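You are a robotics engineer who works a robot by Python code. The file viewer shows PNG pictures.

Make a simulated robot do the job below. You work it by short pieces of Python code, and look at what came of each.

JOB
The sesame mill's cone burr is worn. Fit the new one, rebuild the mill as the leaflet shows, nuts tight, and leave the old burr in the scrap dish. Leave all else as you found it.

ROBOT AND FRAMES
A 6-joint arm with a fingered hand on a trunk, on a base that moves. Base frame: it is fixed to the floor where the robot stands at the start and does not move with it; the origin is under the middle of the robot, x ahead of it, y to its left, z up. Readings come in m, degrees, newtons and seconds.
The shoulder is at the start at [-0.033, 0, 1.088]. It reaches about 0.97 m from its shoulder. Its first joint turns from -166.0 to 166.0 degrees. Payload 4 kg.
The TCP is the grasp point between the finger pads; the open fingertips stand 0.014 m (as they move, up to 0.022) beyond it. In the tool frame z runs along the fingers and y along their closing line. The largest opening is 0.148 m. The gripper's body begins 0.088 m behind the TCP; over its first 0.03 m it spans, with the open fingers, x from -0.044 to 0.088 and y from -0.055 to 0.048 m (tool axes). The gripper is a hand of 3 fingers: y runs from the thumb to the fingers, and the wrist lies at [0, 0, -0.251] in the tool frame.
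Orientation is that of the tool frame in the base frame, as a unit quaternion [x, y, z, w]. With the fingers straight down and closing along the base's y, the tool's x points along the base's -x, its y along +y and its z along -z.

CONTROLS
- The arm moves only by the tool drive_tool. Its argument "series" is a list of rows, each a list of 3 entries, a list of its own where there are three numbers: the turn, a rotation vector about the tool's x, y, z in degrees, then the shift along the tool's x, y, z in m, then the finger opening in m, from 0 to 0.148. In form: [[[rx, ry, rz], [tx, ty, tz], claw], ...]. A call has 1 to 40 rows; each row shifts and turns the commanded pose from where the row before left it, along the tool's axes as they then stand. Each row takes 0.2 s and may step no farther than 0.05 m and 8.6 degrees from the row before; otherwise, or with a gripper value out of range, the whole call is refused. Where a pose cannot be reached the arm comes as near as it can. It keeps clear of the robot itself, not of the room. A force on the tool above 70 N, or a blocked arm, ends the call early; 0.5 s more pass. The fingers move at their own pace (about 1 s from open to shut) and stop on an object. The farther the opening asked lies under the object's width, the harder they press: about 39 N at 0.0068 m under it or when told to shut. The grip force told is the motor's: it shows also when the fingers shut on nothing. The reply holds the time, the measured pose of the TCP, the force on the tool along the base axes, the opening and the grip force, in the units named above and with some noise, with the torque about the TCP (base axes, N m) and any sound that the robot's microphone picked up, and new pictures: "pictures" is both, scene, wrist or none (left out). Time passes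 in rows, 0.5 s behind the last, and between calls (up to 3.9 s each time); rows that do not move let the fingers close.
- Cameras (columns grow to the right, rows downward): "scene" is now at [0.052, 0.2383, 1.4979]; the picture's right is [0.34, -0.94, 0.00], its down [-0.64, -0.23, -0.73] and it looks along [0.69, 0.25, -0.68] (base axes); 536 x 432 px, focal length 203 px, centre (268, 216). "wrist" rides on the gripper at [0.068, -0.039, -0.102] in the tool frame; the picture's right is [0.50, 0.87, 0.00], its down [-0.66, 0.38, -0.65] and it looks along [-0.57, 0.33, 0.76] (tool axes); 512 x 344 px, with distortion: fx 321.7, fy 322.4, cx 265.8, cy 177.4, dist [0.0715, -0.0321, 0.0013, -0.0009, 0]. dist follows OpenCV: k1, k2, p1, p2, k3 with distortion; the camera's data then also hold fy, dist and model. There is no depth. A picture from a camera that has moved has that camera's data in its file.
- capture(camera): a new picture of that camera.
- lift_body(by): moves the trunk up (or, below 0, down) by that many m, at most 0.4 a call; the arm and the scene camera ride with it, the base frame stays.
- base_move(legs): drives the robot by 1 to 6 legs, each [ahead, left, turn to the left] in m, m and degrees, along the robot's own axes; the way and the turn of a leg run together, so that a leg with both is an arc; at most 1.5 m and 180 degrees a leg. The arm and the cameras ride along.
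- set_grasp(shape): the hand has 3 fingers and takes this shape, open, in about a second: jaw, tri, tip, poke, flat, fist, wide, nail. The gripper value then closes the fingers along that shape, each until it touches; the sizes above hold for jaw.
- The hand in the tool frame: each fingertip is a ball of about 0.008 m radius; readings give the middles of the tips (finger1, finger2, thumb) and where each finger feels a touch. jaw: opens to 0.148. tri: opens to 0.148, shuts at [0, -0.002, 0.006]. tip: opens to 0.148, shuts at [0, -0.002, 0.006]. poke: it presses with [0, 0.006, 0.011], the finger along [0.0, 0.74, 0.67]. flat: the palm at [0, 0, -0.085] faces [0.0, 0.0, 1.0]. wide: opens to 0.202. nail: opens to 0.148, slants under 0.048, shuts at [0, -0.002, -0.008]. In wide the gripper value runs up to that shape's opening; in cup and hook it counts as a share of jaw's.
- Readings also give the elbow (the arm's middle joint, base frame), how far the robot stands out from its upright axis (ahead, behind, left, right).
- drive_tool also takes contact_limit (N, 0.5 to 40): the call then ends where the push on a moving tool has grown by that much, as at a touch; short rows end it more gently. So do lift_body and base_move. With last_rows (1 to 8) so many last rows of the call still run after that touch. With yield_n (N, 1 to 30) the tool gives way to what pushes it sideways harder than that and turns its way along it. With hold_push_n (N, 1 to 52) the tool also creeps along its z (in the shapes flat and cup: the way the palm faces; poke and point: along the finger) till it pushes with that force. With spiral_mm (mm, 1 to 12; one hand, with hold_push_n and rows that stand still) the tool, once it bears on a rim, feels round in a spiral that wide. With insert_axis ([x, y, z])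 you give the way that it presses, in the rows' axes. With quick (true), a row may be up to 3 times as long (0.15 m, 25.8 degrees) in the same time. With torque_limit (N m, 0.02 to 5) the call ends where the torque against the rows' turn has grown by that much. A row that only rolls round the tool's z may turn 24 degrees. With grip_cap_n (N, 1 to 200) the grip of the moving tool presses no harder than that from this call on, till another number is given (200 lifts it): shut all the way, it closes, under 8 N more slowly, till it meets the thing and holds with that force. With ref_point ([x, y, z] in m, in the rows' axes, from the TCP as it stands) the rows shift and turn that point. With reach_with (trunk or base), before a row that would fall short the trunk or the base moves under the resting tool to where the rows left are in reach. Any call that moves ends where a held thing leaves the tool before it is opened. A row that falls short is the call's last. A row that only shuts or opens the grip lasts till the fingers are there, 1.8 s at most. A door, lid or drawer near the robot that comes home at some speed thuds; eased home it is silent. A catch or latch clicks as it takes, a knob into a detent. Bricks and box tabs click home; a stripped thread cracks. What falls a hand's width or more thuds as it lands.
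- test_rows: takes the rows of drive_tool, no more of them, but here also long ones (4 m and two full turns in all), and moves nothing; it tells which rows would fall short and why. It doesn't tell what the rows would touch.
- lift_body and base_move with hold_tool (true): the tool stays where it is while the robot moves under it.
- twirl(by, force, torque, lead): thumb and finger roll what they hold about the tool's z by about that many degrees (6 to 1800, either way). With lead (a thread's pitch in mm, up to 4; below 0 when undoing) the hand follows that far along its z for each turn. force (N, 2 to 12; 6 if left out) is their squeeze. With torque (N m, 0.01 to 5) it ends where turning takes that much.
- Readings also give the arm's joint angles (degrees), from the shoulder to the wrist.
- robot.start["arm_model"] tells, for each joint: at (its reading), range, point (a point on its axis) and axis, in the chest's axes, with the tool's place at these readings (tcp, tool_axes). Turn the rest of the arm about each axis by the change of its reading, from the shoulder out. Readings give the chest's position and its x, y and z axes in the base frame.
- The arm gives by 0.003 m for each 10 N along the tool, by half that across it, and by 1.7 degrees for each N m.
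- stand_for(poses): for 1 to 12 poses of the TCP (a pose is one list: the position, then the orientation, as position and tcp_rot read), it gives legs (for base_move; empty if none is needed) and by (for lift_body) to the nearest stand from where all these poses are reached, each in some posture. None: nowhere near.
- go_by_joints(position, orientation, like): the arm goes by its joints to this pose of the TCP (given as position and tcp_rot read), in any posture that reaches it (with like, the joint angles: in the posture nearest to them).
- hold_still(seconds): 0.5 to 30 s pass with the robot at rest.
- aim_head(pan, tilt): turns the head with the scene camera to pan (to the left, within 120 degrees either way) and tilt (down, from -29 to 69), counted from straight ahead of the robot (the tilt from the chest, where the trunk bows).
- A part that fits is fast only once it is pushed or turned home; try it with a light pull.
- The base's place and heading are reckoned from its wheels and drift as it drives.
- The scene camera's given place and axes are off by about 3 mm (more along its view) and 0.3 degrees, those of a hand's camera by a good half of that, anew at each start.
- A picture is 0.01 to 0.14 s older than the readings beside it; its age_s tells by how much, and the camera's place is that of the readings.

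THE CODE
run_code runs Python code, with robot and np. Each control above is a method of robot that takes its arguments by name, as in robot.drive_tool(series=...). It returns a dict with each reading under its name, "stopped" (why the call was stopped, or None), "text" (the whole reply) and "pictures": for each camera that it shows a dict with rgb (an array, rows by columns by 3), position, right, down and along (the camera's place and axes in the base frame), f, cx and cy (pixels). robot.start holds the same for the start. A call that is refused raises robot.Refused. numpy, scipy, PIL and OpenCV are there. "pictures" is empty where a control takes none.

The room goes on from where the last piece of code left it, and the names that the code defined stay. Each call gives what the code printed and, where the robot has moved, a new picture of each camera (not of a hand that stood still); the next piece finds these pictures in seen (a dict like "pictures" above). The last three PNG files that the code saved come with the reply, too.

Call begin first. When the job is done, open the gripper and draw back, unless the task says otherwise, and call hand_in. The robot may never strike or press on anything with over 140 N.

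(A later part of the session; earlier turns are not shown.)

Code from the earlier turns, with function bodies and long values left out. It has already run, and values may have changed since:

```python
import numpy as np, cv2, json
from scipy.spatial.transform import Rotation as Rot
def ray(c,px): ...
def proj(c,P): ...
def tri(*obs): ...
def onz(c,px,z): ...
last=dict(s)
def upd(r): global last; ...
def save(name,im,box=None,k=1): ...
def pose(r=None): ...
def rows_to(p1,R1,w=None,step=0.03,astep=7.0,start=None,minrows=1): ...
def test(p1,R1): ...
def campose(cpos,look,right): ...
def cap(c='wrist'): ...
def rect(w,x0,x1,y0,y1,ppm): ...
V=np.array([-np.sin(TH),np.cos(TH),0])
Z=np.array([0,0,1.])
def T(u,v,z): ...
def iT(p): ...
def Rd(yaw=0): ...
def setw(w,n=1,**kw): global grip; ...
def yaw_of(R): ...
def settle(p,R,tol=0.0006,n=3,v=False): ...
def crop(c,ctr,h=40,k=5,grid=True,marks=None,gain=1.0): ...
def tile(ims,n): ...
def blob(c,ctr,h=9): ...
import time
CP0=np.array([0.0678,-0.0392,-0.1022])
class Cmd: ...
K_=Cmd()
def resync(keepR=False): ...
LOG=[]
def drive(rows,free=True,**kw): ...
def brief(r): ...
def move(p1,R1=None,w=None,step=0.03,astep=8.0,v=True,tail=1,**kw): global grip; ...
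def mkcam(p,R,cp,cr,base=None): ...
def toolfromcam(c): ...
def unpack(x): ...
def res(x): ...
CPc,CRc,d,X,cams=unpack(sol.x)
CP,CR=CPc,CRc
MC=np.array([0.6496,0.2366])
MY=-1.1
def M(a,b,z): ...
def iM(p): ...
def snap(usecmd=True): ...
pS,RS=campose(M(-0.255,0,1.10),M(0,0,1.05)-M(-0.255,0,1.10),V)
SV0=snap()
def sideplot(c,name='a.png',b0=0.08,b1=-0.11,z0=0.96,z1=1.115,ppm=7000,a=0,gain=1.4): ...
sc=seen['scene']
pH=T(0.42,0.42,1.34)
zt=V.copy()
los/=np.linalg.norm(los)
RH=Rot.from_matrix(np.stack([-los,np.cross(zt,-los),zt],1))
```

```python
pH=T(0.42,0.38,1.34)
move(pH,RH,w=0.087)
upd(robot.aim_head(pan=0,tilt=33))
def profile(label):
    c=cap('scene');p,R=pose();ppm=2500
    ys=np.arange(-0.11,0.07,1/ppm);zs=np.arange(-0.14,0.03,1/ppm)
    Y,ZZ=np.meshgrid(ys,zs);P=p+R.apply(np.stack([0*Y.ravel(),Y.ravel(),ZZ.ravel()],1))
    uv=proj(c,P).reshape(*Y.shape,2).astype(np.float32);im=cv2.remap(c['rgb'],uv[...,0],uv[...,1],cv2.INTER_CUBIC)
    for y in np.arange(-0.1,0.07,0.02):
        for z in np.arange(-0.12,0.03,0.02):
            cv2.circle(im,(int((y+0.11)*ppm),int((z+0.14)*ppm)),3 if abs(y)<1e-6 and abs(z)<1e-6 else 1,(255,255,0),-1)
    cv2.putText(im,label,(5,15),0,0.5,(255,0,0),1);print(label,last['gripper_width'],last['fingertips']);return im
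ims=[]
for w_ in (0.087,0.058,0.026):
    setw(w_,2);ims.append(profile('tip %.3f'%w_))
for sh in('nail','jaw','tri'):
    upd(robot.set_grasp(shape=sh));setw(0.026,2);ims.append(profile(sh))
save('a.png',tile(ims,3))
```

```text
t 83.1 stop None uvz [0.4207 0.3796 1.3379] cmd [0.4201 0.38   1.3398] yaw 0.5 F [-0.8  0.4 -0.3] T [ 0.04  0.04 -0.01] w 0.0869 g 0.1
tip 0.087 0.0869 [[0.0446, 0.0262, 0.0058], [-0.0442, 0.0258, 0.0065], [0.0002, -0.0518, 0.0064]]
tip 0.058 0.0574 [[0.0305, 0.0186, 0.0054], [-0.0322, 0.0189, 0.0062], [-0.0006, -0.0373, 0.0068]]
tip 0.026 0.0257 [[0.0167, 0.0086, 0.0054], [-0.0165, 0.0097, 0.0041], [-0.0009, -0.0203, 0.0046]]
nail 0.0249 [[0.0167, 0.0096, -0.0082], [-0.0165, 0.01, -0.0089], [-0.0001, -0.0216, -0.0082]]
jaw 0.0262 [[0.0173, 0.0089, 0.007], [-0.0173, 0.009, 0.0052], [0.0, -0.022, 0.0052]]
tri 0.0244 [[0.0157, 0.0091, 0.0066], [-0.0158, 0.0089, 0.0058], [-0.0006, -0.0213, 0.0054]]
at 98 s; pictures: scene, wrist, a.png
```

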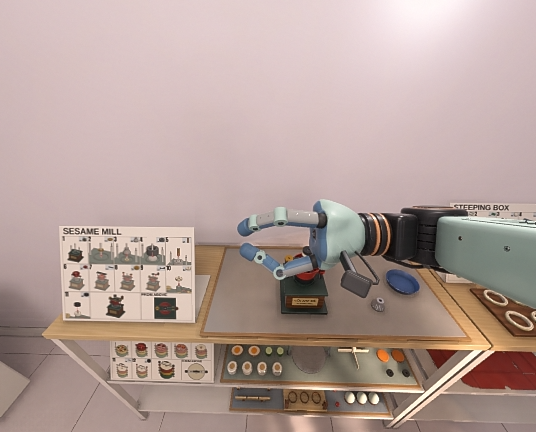

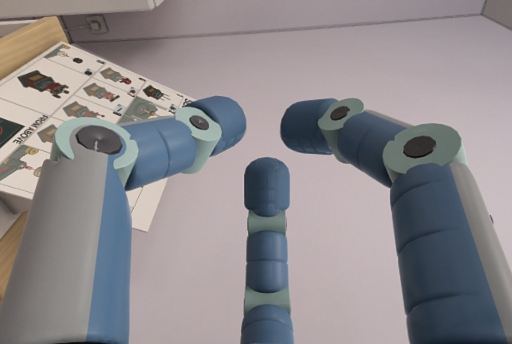

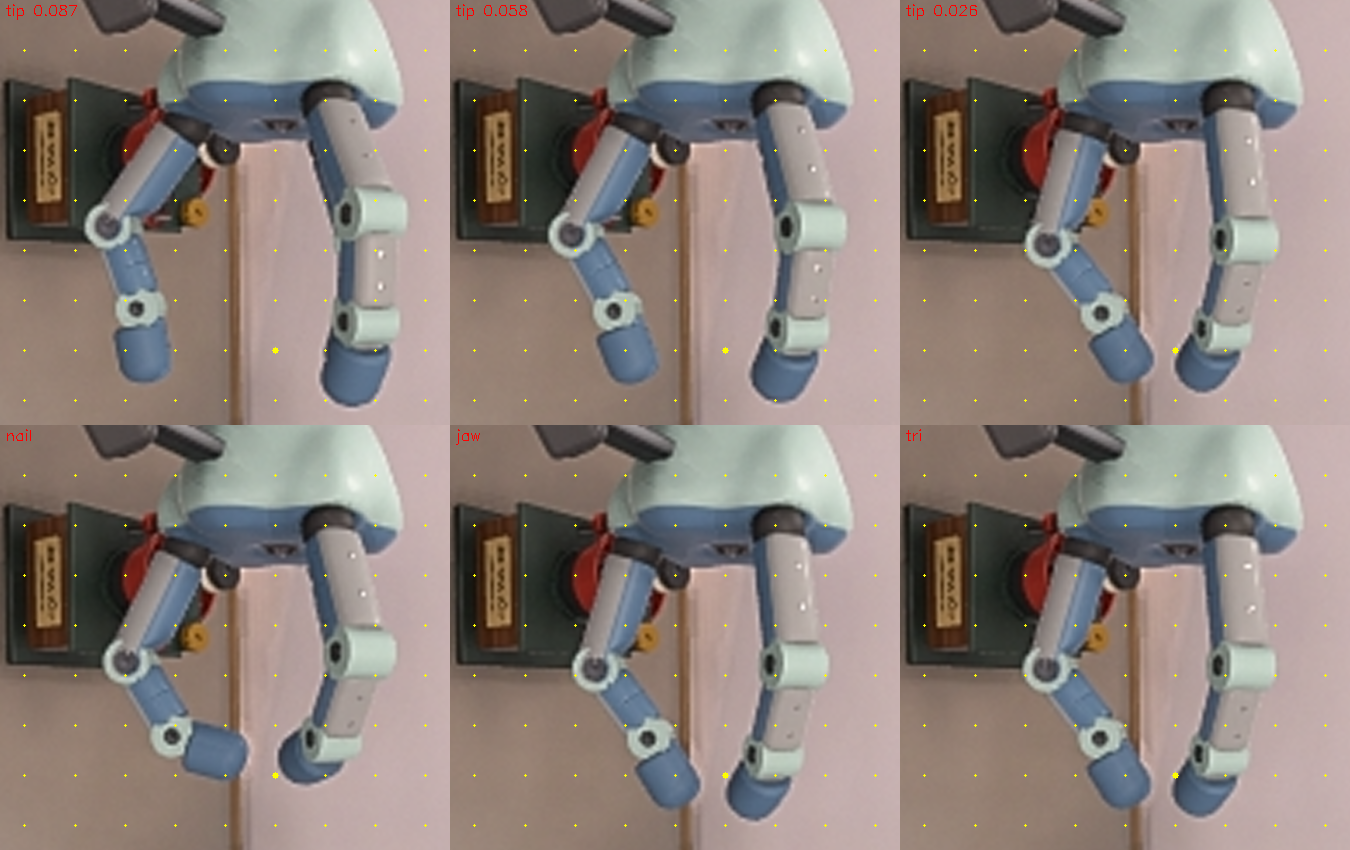

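```python
upd(robot.set_grasp(shape='tip'));grip=0.148
move(T(0.5,0.24,1.22),Rd(-60),w=0.004)
upd(robot.aim_head(pan=-10,tilt=45))
move(M(0,0,1.135),Rd(-60+MY));print(last['text'])
move(M(0,0,1.122))
def touch(dz=0.02,lim=2.0,st=0.001,v=True):
    n=int(round(dz/st));d=K_.R.inv().apply([0,0,-st]).tolist()
    r=drive([[[0,0,0],d,grip]]*n,contact_limit=lim)
    if v: brief(r)
    return r
r=touch(0.015);print(r['text'])
```

```text
t 102.2 stop None uvz [0.5016 0.2388 1.2186] cmd [0.5001 0.2399 1.2199] yaw -59.8 F [-0.3 -1.   0.4] T [0.01 0.05 0.01] w 0.0762 g 0.1
t 105.3 stop None uvz [0.6467 0.2366 1.1339] cmd [0.6494 0.2366 1.1349] yaw -60.8 F [1.1 0.4 0.2] T [-0.02  0.01 -0.01] w 0.0031 g 0.0
clock: 105.3
position: [0.5442, 0.422, 1.1339]
tcp_rot: [0.367, 0.93, -0.003, -0.002]
contact_force: [0.9, 0.7, 0.2]
ft_torque: [-0.02, 0.0, -0.01]
gripper_width: 0.0031
grip_force: 0.0
shape: tip
fingertips: [[0.0078, 0.004, 0.0058], [-0.0076, 0.0036, 0.0059], [0.0, -0.0104, 0.0065]]
joint angles: [-10.9, 18.3, 0.0, 72.0, -1.8, 81.0, -17.7]
elbow: [0.2414, 0.257, 1.4035]
joints allow a turn about the tool's z of: [190.0, -150.0]
trunk travel left (down, up): [-0.24, 0.077]
robot x, y, heading: [0.0882, 0.1707, 18.1]
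stands out: [0.562, 0.297, 0.347, 0.26]
chest position: [0.0297, 0.1568, 1.0926]
chest axes: [[0.9387, 0.3052, -0.1606], [-0.3092, 0.951, 0.0], [0.1527, 0.0497, 0.987]]
head pan, tilt: [-9.9, 44.9]
t 105.9 stop None uvz [0.649  0.239  1.1212] cmd [0.6495 0.2368 1.1219] yaw -60.9 F [-0.6  0.2  0.9] T [-0.04  0.02 -0.01] w 0.0035 g 0.1
t 107.4 stop stopped in row 5: the force on the tool changed by as much as was asked; the commanded pose now lies on the row's line, as far along as the tool got uvz [0.6485 0.2378 1.1165] cmd [0.6485 0.2378 1.1165] yaw -61.0 F [ 0.4 -0.6  0.5] T [ 0.   -0.03 -0.01] w 0.0035 g 0.1
clock: 107.4
position: [0.5455, 0.4237, 1.1165]
tcp_rot: [0.369, 0.929, -0.002, -0.001]
contact_force: [0.6, -0.4, 0.5]
ft_torque: [0.01, -0.03, -0.01]
gripper_width: 0.0035
grip_force: 0.1
shape: tip
fingertips: [[0.0072, 0.005, 0.0057], [-0.0092, 0.0046, 0.0061], [0.0, -0.0104, 0.0065]]
joint angles: [-10.8, 18.7, 0.0, 73.9, -1.8, 78.6, -17.8]
elbow: [0.2442, 0.2568, 1.4019]
joints allow a turn about the tool's z of: [190.0, -150.0]
trunk travel left (down, up): [-0.24, 0.077]
robot x, y, heading: [0.0883, 0.1708, 18.1]
stands out: [0.564, 0.297, 0.347, 0.26]
chest position: [0.0298, 0.1568, 1.0926]
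chest axes: [[0.9387, 0.3052, -0.1606], [-0.3092, 0.951, 0.0], [0.1528, 0.0497, 0.987]]
head pan, tilt: [-9.9, 44.9]
stopped in row 5: the force on the tool changed by as much as was asked; the commanded pose now lies on the row's line, as far along as the tool got
at 107 s; pictures: scene, wrist
```

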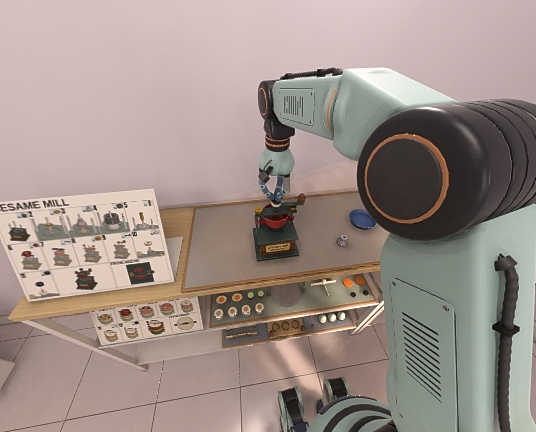

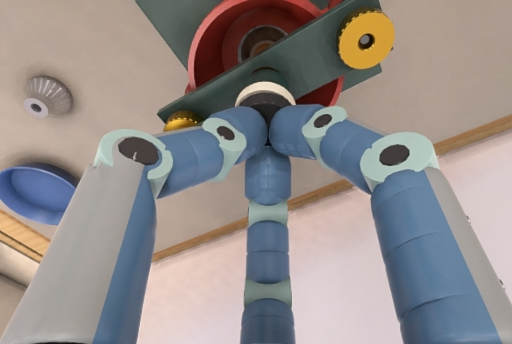

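```python
import re
def drive(rows,free=True,**kw):
    r=None
    for i in range(0,len(rows),40):
        part=rows[i:i+40]
        r=upd(robot.drive_tool(series=part,**kw))
        pp,RR=pose()
        m=re.search(r'stopped in row (\d+)',r['stopped'] or '')
        online=bool(m) and "row's line" in r['stopped'] and not any(k in kw for k in('hold_push_n','yield_n','spiral_mm','last_rows'))
        nrow=int(m.group(1)) if online else len(part)
        moved=False
        for j,(a,t,w_) in enumerate(part[:nrow]):
            d=K_.R.apply(t);f=1
            if online and j==nrow-1:
                if np.linalg.norm(a)>0.01:
                    av=np.radians(a);f=float((K_.R.inv()*RR).as_rotvec()@av/(av@av))
                elif np.linalg.norm(d)>1e-6: f=float((pp-K_.p)@d/(d@d))
            K_.p=K_.p+d*f; K_.R=K_.R*Rot.from_rotvec(np.radians(a)*f)
            moved|=(np.linalg.norm(t)>0.002 or np.linalg.norm(a)>1)
        if online:
            K_.n=min(K_.n,4);break
        if any(k in kw for k in('hold_push_n',)) and not r['stopped'] and 'spiral_mm' not in kw and np.linalg.norm((pp-K_.p)[:2])<0.004:
            K_.p[2]=pp[2]-0.0003*r['contact_force'][2];K_.n=min(K_.n,3)
        elif r['stopped'] or any(k in kw for k in('hold_push_n','yield_n','spiral_mm')) or np.linalg.norm(pp-K_.p)>0.007:
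            if np.linalg.norm(pp-K_.p)>0.007 and not r['stopped']: print('  (resync, off by',iT(pp-K_.p),')')
            resync(keepR=(RR.inv()*K_.R).magnitude()<0.012)
            if r['stopped']: break
        elif moved and free and np.linalg.norm(r['contact_force'][:2])<3:
            LOG.append(np.r_[iT(pp-K_.p),np.degrees((RR*K_.R.inv()).as_rotvec())])
            K_.n=min(K_.n+1,16);K_.nr=min(K_.nr+1,16)
            K_.p=K_.p+(pp-K_.p)/K_.n
            K_.R=Rot.from_rotvec((RR*K_.R.inv()).as_rotvec()/K_.nr)*K_.R
    return r
def extra(r):
    return {k:v for k,v in r.items() if k not in('stopped','text','pictures','clock','position','tcp_rot','contact_force','ft_torque','gripper_width','grip_force','shape','fingertips','joint angles','elbow','trunk travel left (down, up)','robot x, y, heading','stands out','chest position','chest axes','head pan, tilt',"joints allow a turn about the tool's z of")}
def brief(r):
    R=Rot.from_quat(r['tcp_rot'])
    print('t',r['clock'],'M',iM(r['position']),'cmd',iM(K_.p),'yaw %.1f'%yaw_of(R),'F',iT(r['contact_force']).round(1),'T',iT(r['ft_torque']).round(2),'w',r['gripper_width'],'g',r['grip_force'],extra(r) or '',('STOP: '+r['stopped'][:110]) if r['stopped'] else '')
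def rel(d,still=3,v=True,**kw):
    dd=K_.R.inv().apply(T(*d)).tolist()
    r=drive([[[0,0,0],dd,grip]]+[[[0,0,0],[0,0,0],grip]]*still,free=False,**kw)
    if v: brief(r)
    return r
K_.p=M(0,0.0002,1.1167);K_.n=6
for i in range(8):
    r=rel([0,0,-0.0005])
    if r['contact_force'][2]>3: break
print(r['text'])
```

```text
t 108.3 M [-0.0011  0.0013  1.1165] cmd [-0.      0.0002  1.1162] yaw -61.0 F [-0.4  0.2  0.4] T [-0.02 -0.03  0.  ] w 0.0035 g 0.0 {'mean force': [-0.37, -0.15, 0.36]} 
t 109.2 M [-0.0011  0.0013  1.1165] cmd [-0.      0.0002  1.1157] yaw -61.0 F [ 0.  -0.3  0.1] T [ 0.   -0.03  0.01] w 0.0035 g 0.0 {'mean force': [-0.14, 0.15, 0.22]} 
t 110.1 M [-0.0011  0.0013  1.1165] cmd [-0.      0.0002  1.1152] yaw -61.0 F [-0.6  0.3 -0.7] T [-0.04 -0.02 -0.01] w 0.0035 g 0.0 {'mean force': [-0.43, 0.36, 0.0]} 
t 111.3 M [0.0016 0.0009 1.1169] cmd [-0.      0.0002  1.1147] yaw -61.0 F [-0.9 -0.   1.9] T [ 0.03 -0.01 -0.02] w 0.0049 g 0.0 {'mean force': [-0.79, 0.77, 2.36], 'touch': [[0.0054, 0.0071, 0.0149], [-0.0065, 0.0075, 0.0146], [-0.0003, -0.0107, 0.0155]]} 
t 112.4 M [0.0013 0.0009 1.1173] cmd [-0.      0.0002  1.1142] yaw -61.0 F [-0.3  1.1  5.7] T [ 0.01 -0.    0.02] w 0.0031 g 0.1 {'mean force': [0.21, 0.13, 3.32], 'touch': [[0.0066, 0.0054, 0.0155], [-0.0072, 0.0053, 0.0159], None]} 
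clock: 112.4
position: [0.5479, 0.4241, 1.1173]
tcp_rot: [0.369, 0.929, -0.002, -0.001]
contact_force: [-0.6, 1.0, 5.7]
mean force: [0.21, 0.13, 3.32]
ft_torque: [0.01, 0.0, 0.02]
gripper_width: 0.0031
grip_force: 0.1
shape: tip
fingertips: [[0.007, 0.0051, 0.0054], [-0.0091, 0.0052, 0.0061], [0.0, -0.0104, 0.0065]]
touch: [[0.0066, 0.0054, 0.0155], [-0.0072, 0.0053, 0.0159], -]
joint angles: [-10.6, 18.8, 0.0, 73.9, -1.7, 78.5, -17.9]
elbow: [0.2467, 0.2576, 1.4031]
joints allow a turn about the tool's z of: [190.0, -150.0]
trunk travel left (down, up): [-0.24, 0.077]
robot x, y, heading: [0.0882, 0.1708, 18.1]
stands out: [0.564, 0.297, 0.347, 0.26]
chest position: [0.0296, 0.1567, 1.0927]
chest axes: [[0.9387, 0.3052, -0.1604], [-0.3092, 0.951, 0.0], [0.1525, 0.0496, 0.9871]]
head pan, tilt: [-9.9, 44.9]
at 112 s; pictures: scene, wrist
```

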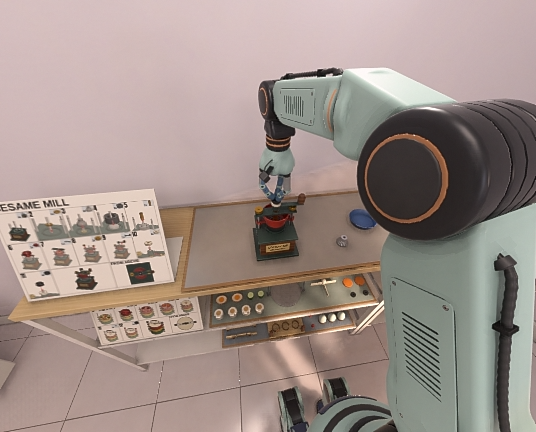

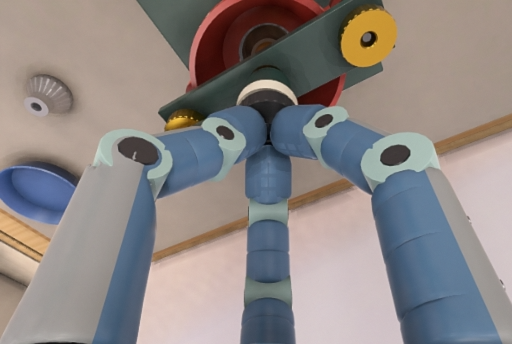

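```python
move(M(0,0,1.13),v=False); setw(0.045,2)
move(M(0,0,1.101),step=0.008,contact_limit=6,tail=2)
G0=snap()
def circ(c0,r,n=36): 
    t=np.linspace(0,2*np.pi,n,endpoint=False);return np.array(c0)+np.stack([r*np.cos(t),r*np.sin(t),0*t],1)
mk=np.vstack([proj(G0,circ(M(0,0,1.0995),0.0146)),proj(G0,circ(M(0,0,1.0995),0.0043,12))])
r=setw(0.0,3,grip_cap_n=8);brief(r);print(r['fingertips'])
G1=snap()
save('a.png',np.hstack([crop(G0,(268,150),70,5,marks=mk),crop(G1,(268,150),70,5)]))
```

```text
t 115.9 M [0.0006 0.0001 1.102 ] cmd [0.0001 0.     1.1011] yaw -61.0 F [-0.7 -0.4 -0.5] T [ 0.01 -0.01  0.02] w 0.0431 g 0.0 {'mean force': [-0.1, -0.2, 0.25]} 
t 117.7 M [0.0006 0.     1.1017] cmd [0.0001 0.     1.1011] yaw -60.9 F [0.6 0.1 0.3] T [0.01 0.01 0.02] w 0.0258 g 7.7 {'mean force': [-0.39, -0.19, 0.06], 'touch': [[0.0135, 0.0072, 0.0047], [-0.0117, 0.007, 0.0054], [0.0013, -0.0149, 0.0056]]} 
[[0.0174, 0.0099, 0.0052], [-0.0172, 0.0102, 0.0054], [-0.0006, -0.0211, 0.0056]]
at 118 s; pictures: scene, wrist, a.png
```

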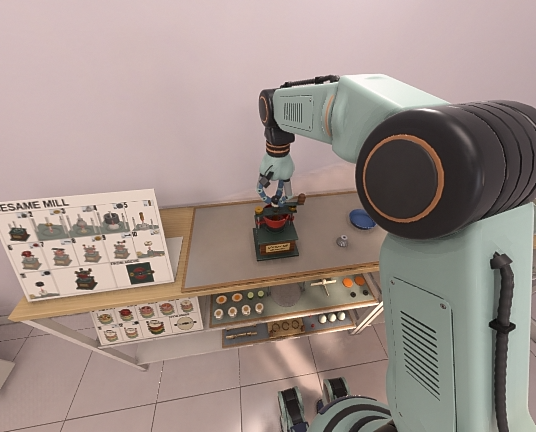

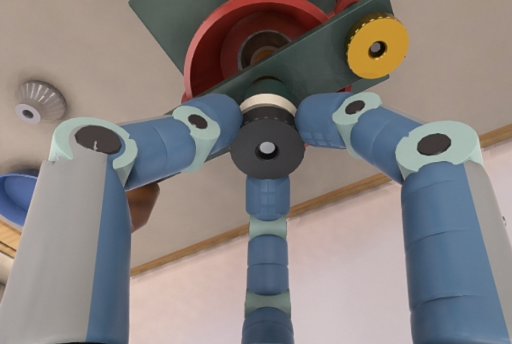

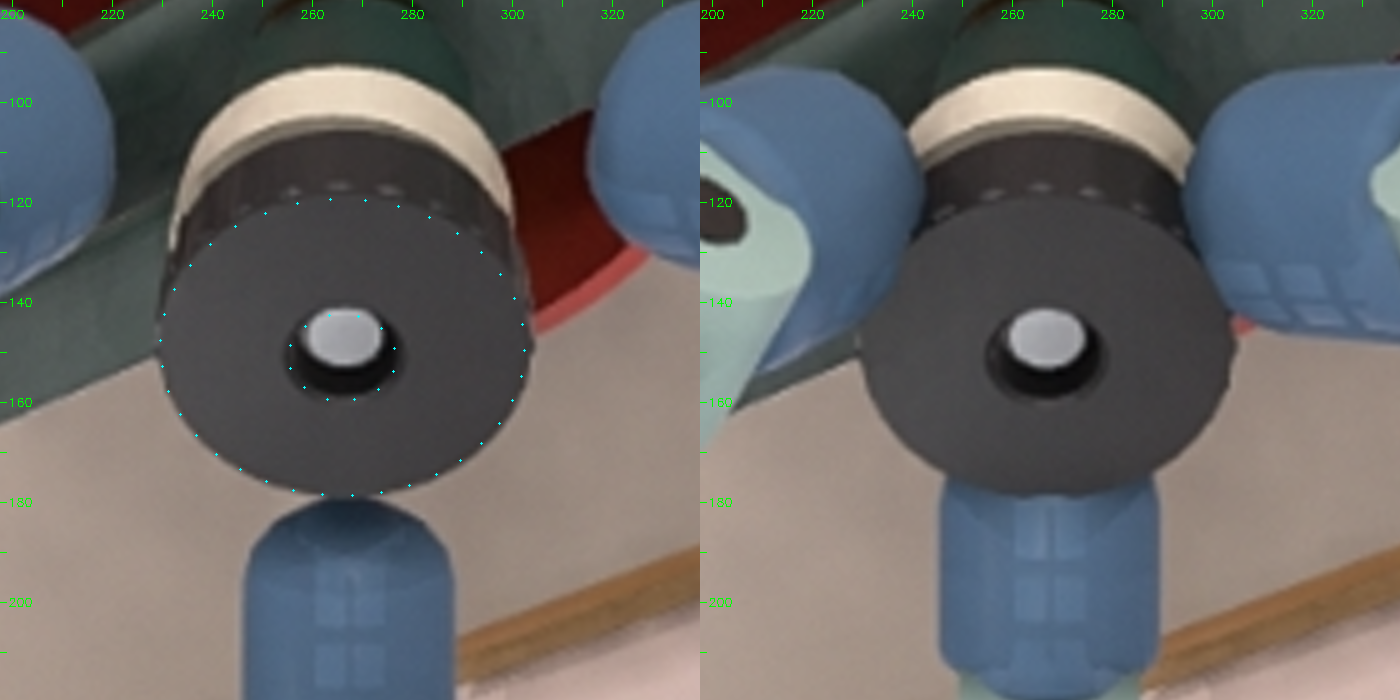

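```python
def twirl(**kw):
    global grip
    r=upd(robot.twirl(**kw)); pp,RR=pose()
    K_.p[2]=pp[2];K_.n=min(K_.n,2)
    if np.linalg.norm((pp-K_.p)[:2])>0.004 or (RR.inv()*K_.R).magnitude()>0.02: print('resync after twirl');resync()
    brief(r);print(r['text'].split('\n')[-1]);return r
setw(0.034,2,grip_cap_n=200)
r=twirl(by=-180,force=8,lead=-2);print(r['text'])
G2=snap();save('a.png',np.hstack([crop(G1,(268,150),70,5),crop(G2,(268,150),70,5)]))
```

```text
t 148.7 M [0.0002 0.0006 1.1025] cmd [0.0001 0.     1.1025] yaw -61.9 F [ 0.2  1.1 -0.2] T [ 0.01 -0.   -0.03] w 0.0342 g 0.1 {'mean force': [-0.05, -0.13, -0.49], 'fingers rolled': -180.0, 'strokes': 4} 
strokes: 4
clock: 148.7
position: [0.5469, 0.4235, 1.1025]
tcp_rot: [0.376, 0.926, 0.0, -0.004]
contact_force: [-0.1, 1.1, -0.2]
mean force: [-0.05, -0.13, -0.49]
ft_torque: [0.01, 0.0, -0.03]
gripper_width: 0.0342
grip_force: 0.1
shape: tip
fingertips: [[0.0219, 0.013, 0.0058], [-0.0227, 0.014, 0.0059], [-0.0009, -0.025, 0.0057]]
joint angles: [-10.4, 18.9, 0.0, 76.0, -1.4, 76.3, -17.2]
elbow: [0.2479, 0.2579, 1.3994]
trunk travel left (down, up): [-0.24, 0.077]
robot x, y, heading: [0.0883, 0.1708, 18.1]
stands out: [0.573, 0.297, 0.347, 0.26]
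chest position: [0.0299, 0.1568, 1.0926]
chest axes: [[0.9386, 0.3052, -0.1607], [-0.3092, 0.951, 0.0], [0.1528, 0.0497, 0.987]]
head pan, tilt: [-9.9, 44.9]
fingers rolled: -180.0
strokes: 4
at 149 s; pictures: scene, wrist, a.png
```

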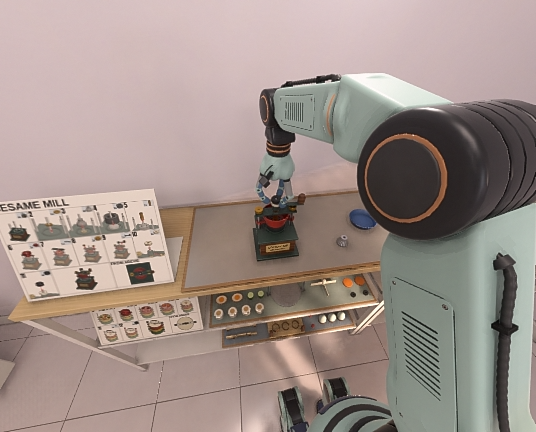

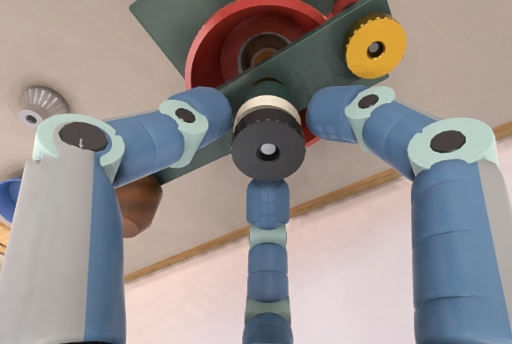

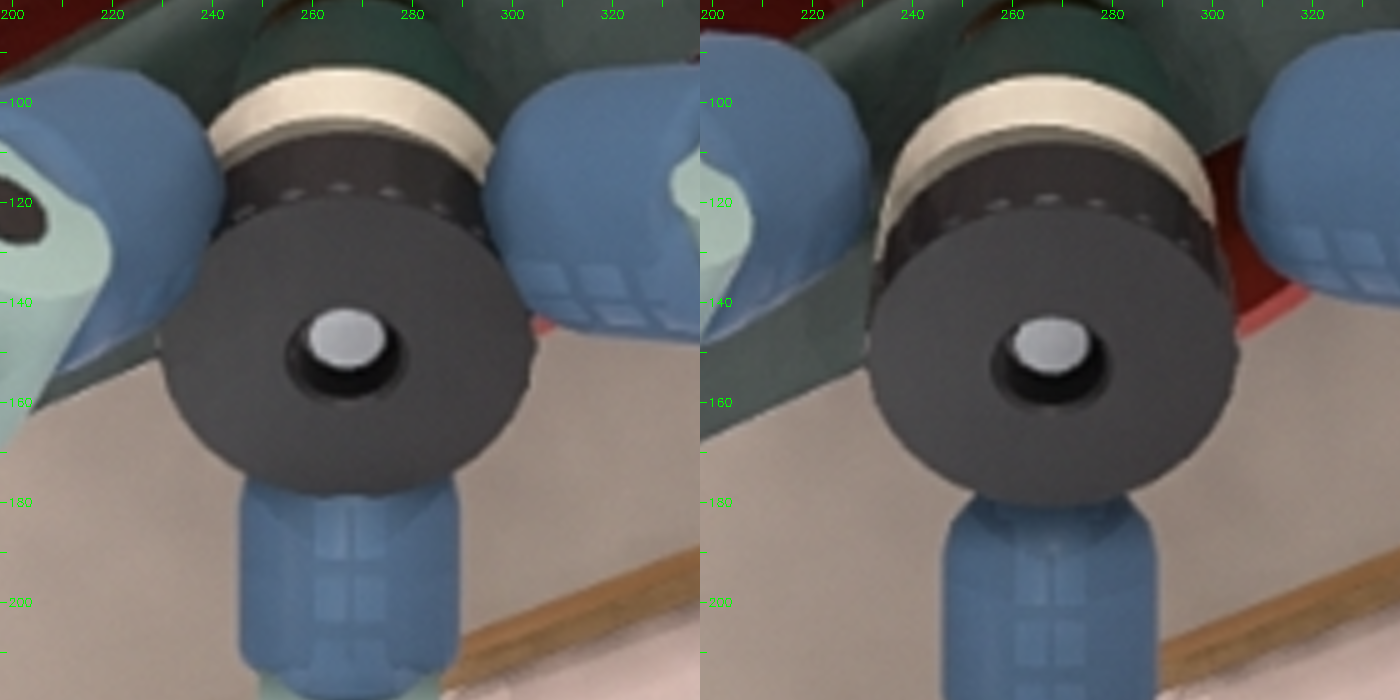

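```python
resync(keepR=False);K_.p=M(0,0,K_.p[2]);K_.n=3
r=upd(robot.set_grasp(shape='tip'));grip=0.148;brief(r)
```

```text
t 149.6 M [0.0001 0.0005 1.1025] cmd [-0.      0.      1.1025] yaw -61.9 F [0.4 0.2 0.7] T [ 0.   -0.03  0.04] w 0.1385 g 0.1
at 150 s; pictures: scene, wrist
```

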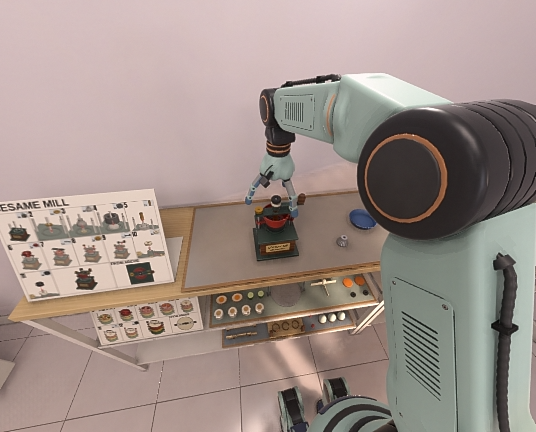

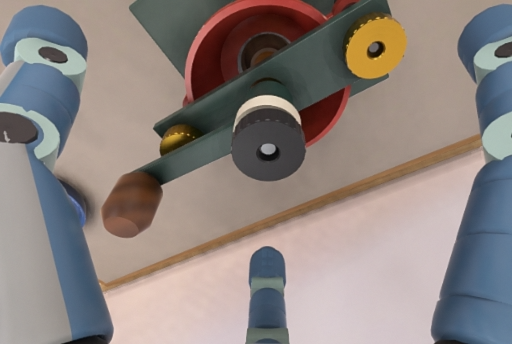

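```python
setw(0.04,2)
move(M(0,0,1.101),Rd(-61),v=False)
r=setw(0.0,3,grip_cap_n=25);brief(r)
def turn(deg,step=3,dz_per_turn=0,still=2,v=True,**kw):
    # deg>0: anticlockwise seen from above
    n=max(1,int(np.ceil(abs(deg)/step)))
    rows=[[[0,0,-deg/n],[0,0,-dz_per_turn*deg/360/n],grip]]*n+[[[0,0,0],[0,0,0],grip]]*still
    r=drive(rows,free=False,**kw)
    if v: brief(r)
    return r
for i in range(8):
    r=turn(3,torque_limit=0.8)
    if r['stopped']: break
G3=snap();save('a.png',np.hstack([crop(G2,(268,150),70,5),crop(G3,(268,150),70,5)]))
```

```text
t 154.6 M [-0.0015  0.0005  1.0998] cmd [-0.0005  0.0001  1.1008] yaw -60.8 F [-1.9 -3.2 -2.5] T [-0.03 -0.01  0.03] w 0.0247 g 24.6 {'mean force': [-0.22, -0.84, -0.12], 'touch': [[0.0129, 0.0077, 0.0061], [-0.0131, 0.0065, 0.0055], [0.0006, -0.0148, 0.0057]]} 
t 155.3 M [-0.0017  0.0005  1.0998] cmd [-0.0005  0.0001  1.1008] yaw -58.1 F [-1.6 -0.7 -0.4] T [-0.02  0.01  0.  ] w 0.0246 g 24.7 {'mean force': [-1.12, -0.91, 0.16], 'touch': [[0.0124, 0.0086, 0.0048], [-0.0142, 0.0064, 0.0046], [0.0004, -0.0146, 0.0051]]} 
t 156.0 M [-0.0018  0.0004  1.0998] cmd [-0.0005  0.0001  1.1008] yaw -55.0 F [-1.9 -0.  -0.6] T [-0.    0.02 -0.03] w 0.0246 g 24.6 {'mean force': [-1.89, -0.71, 0.03], 'touch': [[0.0118, 0.0084, 0.0049], [-0.0146, 0.0074, 0.0045], [-0.0006, -0.0134, 0.005]]} 
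t 156.9 M [-0.0018  0.0004  1.0997] cmd [-0.0005  0.0001  1.1008] yaw -52.3 F [-1.5 -3.   0.1] T [ 0.   -0.02  0.  ] w 0.0246 g 25.0 {'mean force': [-0.81, -3.01, 0.02], 'touch': [[0.0125, 0.009, 0.0052], [-0.014, 0.0069, 0.0056], [0.0, -0.014, 0.0048]]} 
t 157.6 M [-0.0016  0.0002  1.0997] cmd [-0.0005  0.0001  1.1008] yaw -49.3 F [-3.8 -0.7 -0.4] T [ 0.    0.01 -0.05] w 0.0247 g 25.3 {'mean force': [-2.73, -2.11, 0.08], 'touch': [[0.0115, 0.0081, 0.005], [-0.0139, 0.0065, 0.0045], [0.0013, -0.0141, 0.0048]]} 
t 158.3 M [-0.0016 -0.      1.0997] cmd [-0.0005  0.0001  1.1008] yaw -46.3 F [-3.7 -0.6 -0.7] T [-0.   -0.01  0.  ] w 0.0246 g 25.5 {'mean force': [-2.93, -1.29, -0.44], 'touch': [[0.0129, 0.0084, 0.0046], [-0.0128, 0.0081, 0.0043], [0.0011, -0.0135, 0.0045]]} 
t 159.0 M [-0.0015  0.      1.0997] cmd [-0.0005  0.0001  1.1008] yaw -43.2 F [-3.6 -1.4 -0.8] T [-0.03 -0.01 -0.02] w 0.0246 g 25.1 {'mean force': [-3.25, -2.51, 0.33], 'touch': [[0.013, 0.0085, 0.0052], [-0.0124, 0.0088, 0.0055], [0.0005, -0.0147, 0.0055]]} 
t 159.8 M [0.     0.0005 1.1006] cmd [-0.0005  0.0001  1.1008] yaw -40.2 F [-3.5 -1.7  0.1] T [ 0.    0.   -0.06] w 0.0246 g 24.9 {'mean force': [-2.54, -3.26, -0.08], 'touch': [[0.0125, 0.0076, 0.0047], [-0.0139, 0.0081, 0.0054], [0.0012, -0.0143, 0.0046]]} 
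t 160.5 M [0.0002 0.0004 1.1006] cmd [-0.0005  0.0001  1.1008] yaw -37.2 F [-3.6 -2.8 -0.1] T [-0.01  0.03 -0.04] w 0.0247 g 25.0 {'mean force': [-2.87, -3.39, -0.06], 'touch': [[0.0134, 0.0073, 0.006], [-0.0126, 0.0078, 0.005], [0.0016, -0.0139, 0.0051]]}
at 161 s; pictures: scene, wrist, a.png
```

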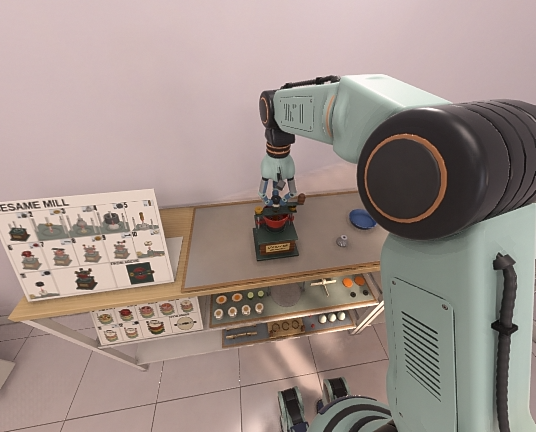

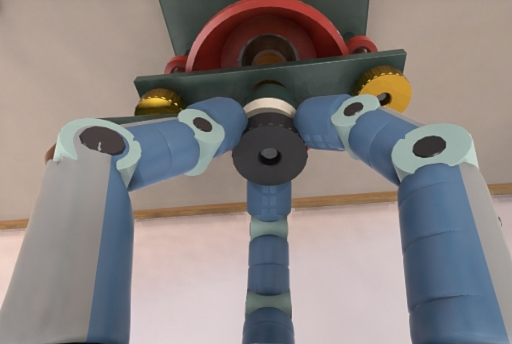

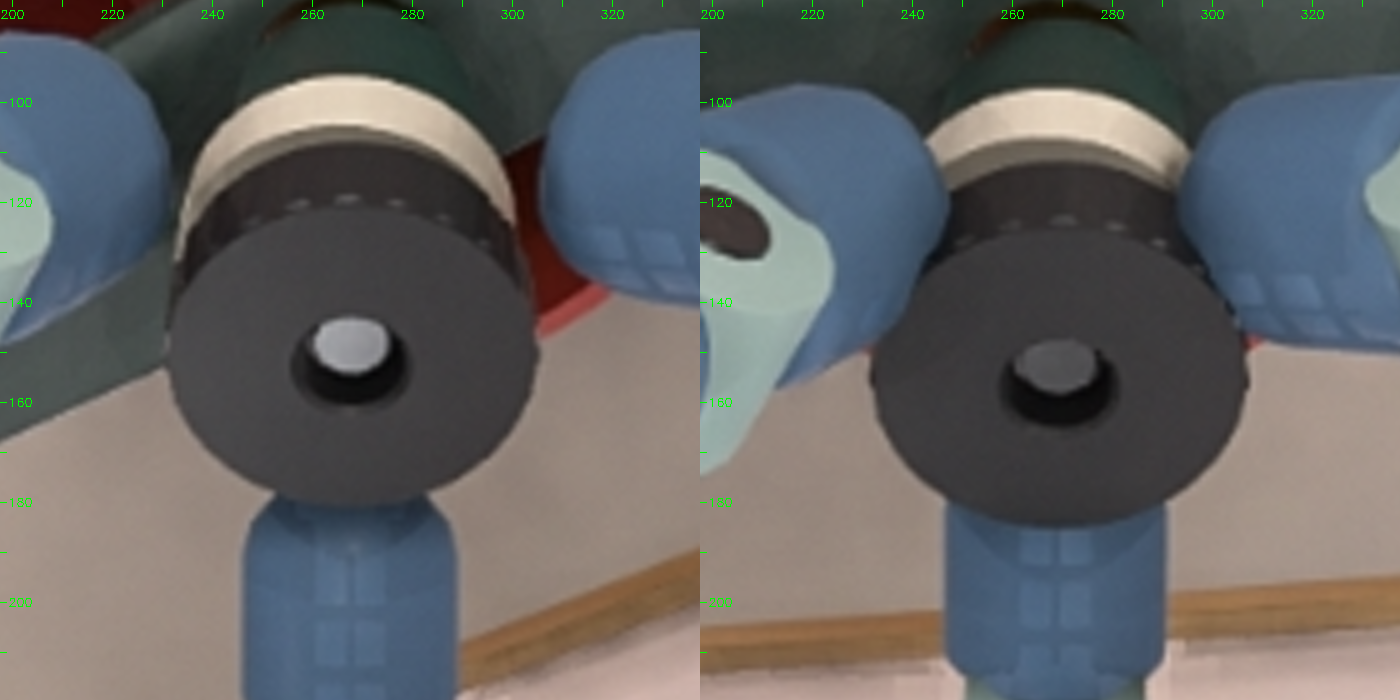

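```python
setw(0.036,2,grip_cap_n=200)
move(M(0,0,1.1015),Rd(-61))
t0=time.time();r=twirl(by=-720,force=6,lead=-1.25);print(time.time()-t0)
G4=snap();save('a.png',np.hstack([crop(G2,(268,150),70,5),crop(G4,(268,150),70,5)]))
```

```text
t 164.5 M [ 0.0001 -0.0003  1.1023] cmd [ 0.     -0.0001  1.1017] yaw -61.1 F [ 1.1 -0.2  0. ] T [ 0.02 -0.01  0.  ] w 0.0364 g 0.1  
t 223.7 M [0.0006 0.0009 1.1045] cmd [ 0.     -0.0001  1.1045] yaw -61.8 F [-0.3 -1.  -1.1] T [-0.02 -0.   -0.02] w 0.0337 g 0.1 {'mean force': [-0.05, 0.09, 0.04], 'fingers rolled': -720.0, 'strokes': 6} 
strokes: 6
119.30993938446045
at 224 s; pictures: scene, wrist, a.png
```

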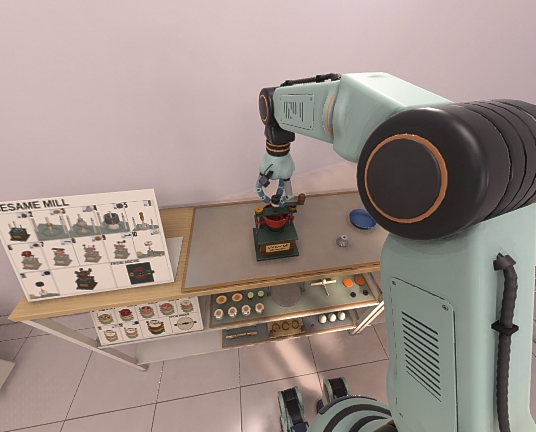

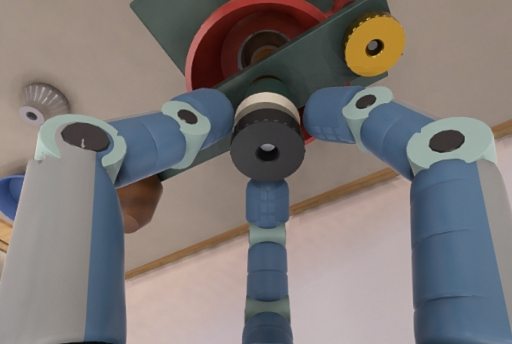

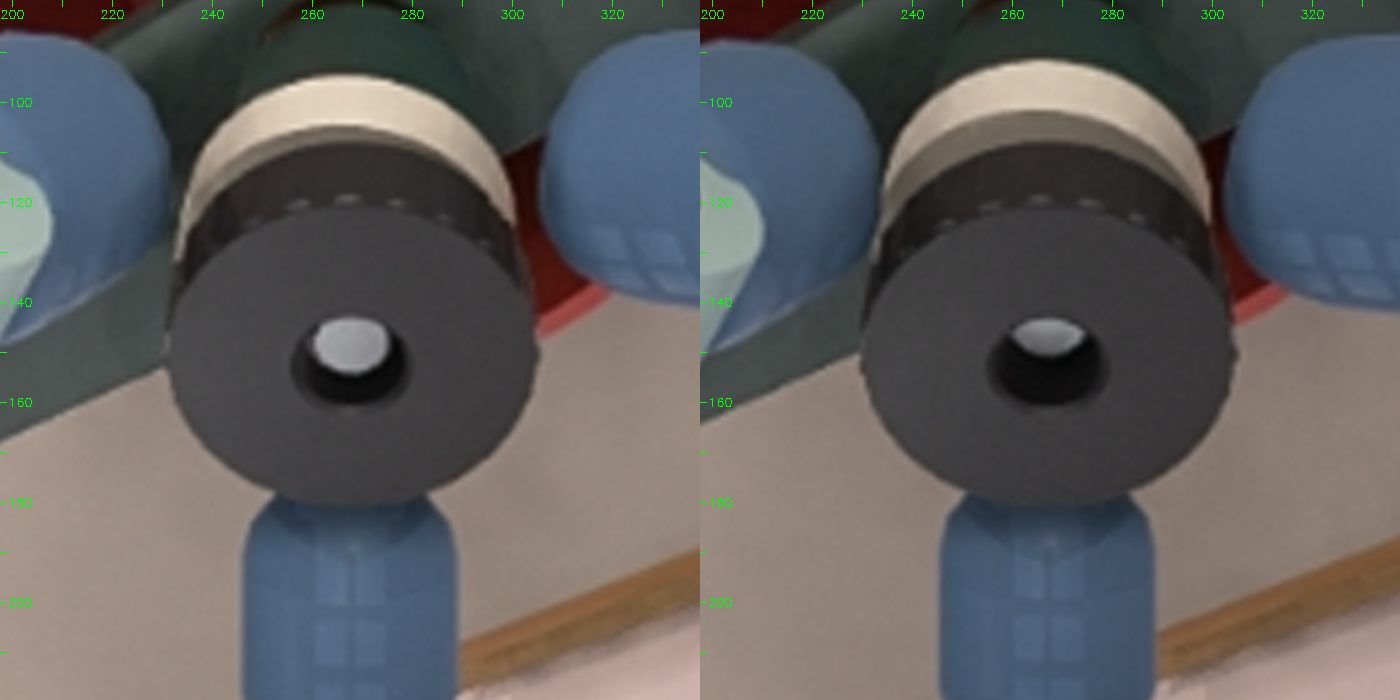

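```python
t0=time.time();r=twirl(by=-1440,force=6,lead=-1.25);print(time.time()-t0);print(r['text'])
G5=snap();save('a.png',np.hstack([crop(G4,(268,150),70,5),crop(G5,(268,150),70,5)]))
```

```text
resync after twirl
t 269.6 M [-0.0004 -0.0001  1.1118] cmd [-0.0004 -0.0001  1.1118] yaw 68.4 F [-0.5 -0.5  0.2] T [-0.03 -0.   -0.03] w 0.0253 g 6.3 {'touch': [[0.0123, 0.007, 0.0064], [-0.0135, 0.0062, 0.006], [-0.0016, -0.0146, 0.0061]], 'fingers rolled': -670.0, 'strokes': 5} STOP: it has come off its thread and is still held
stopped: it has come off its thread and is still held
84.65159511566162
clock: 269.6
position: [0.5466, 0.4227, 1.1118]
tcp_rot: [-0.683, 0.731, 0.002, -0.001]
contact_force: [-0.3, -0.6, 0.2]
ft_torque: [-0.03, -0.01, -0.03]
gripper_width: 0.0253
grip_force: 6.3
shape: tip
fingertips: [[0.0168, 0.0098, 0.0064], [-0.0179, 0.0102, 0.0061], [0.0004, -0.0206, 0.0064]]
touch: [[0.0123, 0.007, 0.0064], [-0.0135, 0.0062, 0.006], [-0.0016, -0.0146, 0.0061]]
joint angles: [-10.5, 18.7, 0.0, 74.9, -1.5, 77.6, -147.4]
elbow: [0.243, 0.2564, 1.4008]
trunk travel left (down, up): [-0.24, 0.077]
robot x, y, heading: [0.0883, 0.1708, 18.1]
stands out: [0.575, 0.297, 0.347, 0.26]
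chest position: [0.0299, 0.1568, 1.0926]
chest axes: [[0.9386, 0.3052, -0.1607], [-0.3092, 0.951, 0.0], [0.1528, 0.0497, 0.987]]
head pan, tilt: [-9.9, 44.9]
fingers rolled: -670.0
strokes: 5
stopped: it has come off its thread and is still held
at 270 s; pictures: scene, wrist, a.png
```

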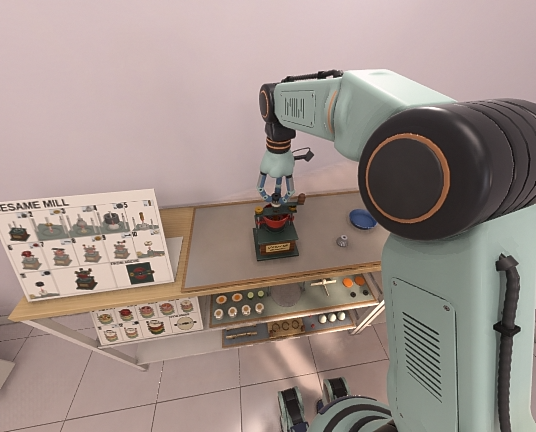

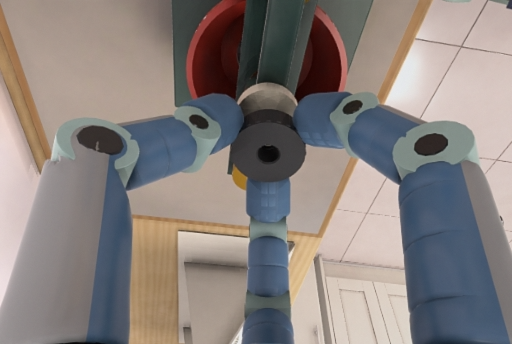

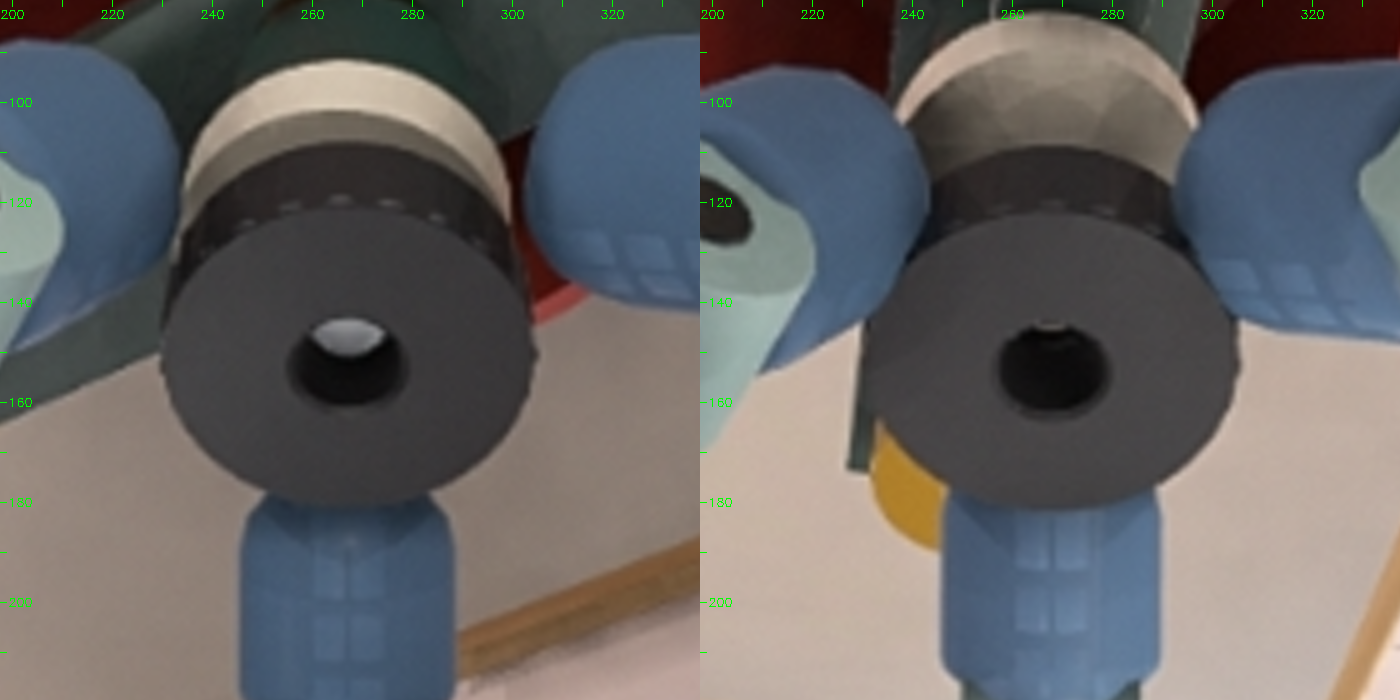

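```python
grip=0.0
r=drive([[[0,0,0],[0,0,0],0.0]]*2,grip_cap_n=8);brief(r)
def lift(dz,st=0.004,lim=6,v=True):
    n=int(np.ceil(abs(dz)/st));d=K_.R.inv().apply([0,0,dz/n]).tolist()
    r=drive([[[0,0,0],d,grip]]*n+[[[0,0,0],[0,0,0],grip]]*2,contact_limit=lim)
    if v: brief(r)
    return r
r=lift(0.03)
if not r['stopped']:
    move(M(0,0,1.15),Rd(-60))
    SP=dict(black=(0.555,0.395),crank=(0.555,0.475),n1=(0.635,0.402),n2=(0.635,0.498),white=(0.705,0.40),sleeve=(0.68,0.065),ring=(0.74,-0.02),hopper=(0.575,-0.13),dish=(0.707,-0.14))
    for n,(u,v) in SP.items():
        print(n,robot.test_rows(series=rows_to(T(u,v,0.9),Rd(-60),step=0.05,start=(K_.p,K_.R)))['text'].split('\n')[0])
    move(T(*SP['black'],1.15));move(T(*SP['black'],0.93))
```

```text
t 270.1 M [-0.0004 -0.0001  1.1117] cmd [-0.0004 -0.0001  1.1118] yaw 68.4 F [-1.2 -0.4 -0.2] T [-0.02  0.02  0.  ] w 0.0262 g 7.9 {'mean force': [-0.15, -0.11, -0.25], 'touch': [[0.0134, 0.0072, 0.0044], [-0.0133, 0.0062, 0.0051], [-0.0009, -0.0145, 0.0051]]} 
t 272.3 M [ 0.0003 -0.001   1.1411] cmd [-0.     -0.0006  1.1414] yaw 68.4 F [ 0.  -0.2 -1.4] T [ 0.01  0.03 -0.02] w 0.0262 g 7.6 {'mean force': [0.0, -0.19, -0.12], 'touch': [[0.012, 0.007, 0.0052], [-0.0142, 0.0071, 0.0062], [-0.0005, -0.0156, 0.0041]]} 
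t 276.2 M [ 0.0013 -0.0003  1.1493] cmd [ 0.0004 -0.0001  1.1498] yaw -60.2 F [-0.3 -1.   0.1] T [ 0.01 -0.   -0.02] w 0.0261 g 7.6 {'touch': [[0.013, 0.0073, 0.0061], [-0.014, 0.0066, 0.0053], [-0.0014, -0.0147, 0.0056]]} 
black every row is in reach
crank every row is in reach
n1 every row is in reach
n2 every row is in reach
white every row is in reach
sleeve every row is in reach
ring every row is in reach
hopper every row is in reach
dish every row is in reach
t 278.2 M [-0.0982  0.1553  1.1491] cmd [-0.0978  0.1563  1.1498] yaw -60.2 F [-0.1 -0.4  0.2] T [ 0.01 -0.01  0.  ] w 0.0259 g 7.6 {'touch': [[0.0126, 0.0073, 0.0059], [-0.0138, 0.0071, 0.0049], [-0.0007, -0.0154, 0.0062]]} 
t 280.3 M [-0.1003  0.1545  0.9276] cmd [-0.0982  0.1561  0.9295] yaw -60.2 F [ 0.6 -0.5  0.2] T [ 0.02 -0.01  0.  ] w 0.0258 g 8.4 {'touch': [[0.0123, 0.0067, 0.0061], [-0.0146, 0.0056, 0.0049], [-0.0016, -0.0151, 0.0064]]}
at 280 s; pictures: scene, wrist
```

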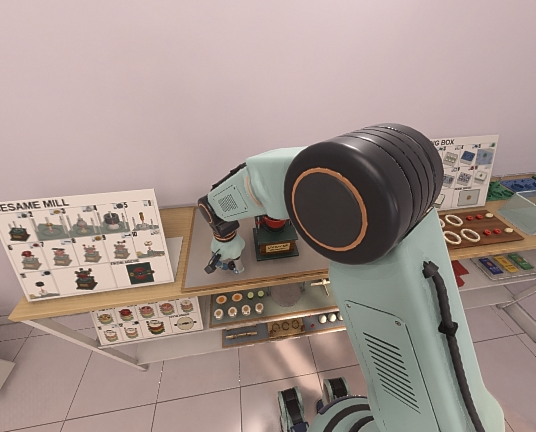

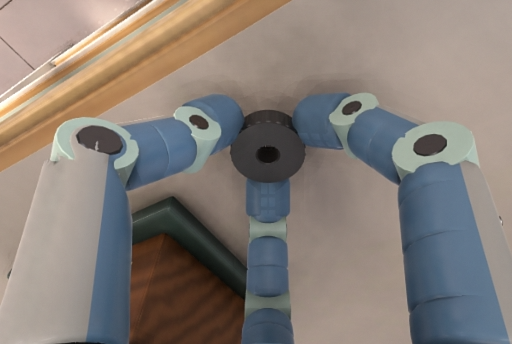

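```python
move(T(*SP['black'],0.91),v=False)
r=touch(0.02,lim=3)
r=drive([[[0,0,0],[0,0,0],grip]]*3);brief(r)
```

```text
t 283.1 M [-0.0977  0.1565  0.9027] cmd [-0.0977  0.1564  0.9027] yaw -60.2 F [ 0.1 -0.   0.4] T [ 0.01 -0.04  0.04] w 0.0258 g 7.6 {'touch': [[0.0117, 0.0077, 0.007], [-0.0134, 0.0065, 0.0051], [-0.0008, -0.0148, 0.0058]], 'stopped in row 9': "the force on the tool changed by as much as was asked; the commanded pose now lies on the row's line, as far along as the tool got"} STOP: stopped in row 9: the force on the tool changed by as much as was asked; the commanded pose now lies on the ro
t 283.7 M [-0.0982  0.1564  0.9028] cmd [-0.0977  0.1564  0.9027] yaw -60.2 F [0.2 0.3 0. ] T [-0.02  0.02 -0.01] w 0.0258 g 8.1 {'mean force': [0.01, -0.31, 0.43], 'touch': [[0.0121, 0.0071, 0.0054], [-0.014, 0.0061, 0.0045], [-0.0013, -0.0149, 0.006]]}
at 284 s; pictures: scene, wrist
```

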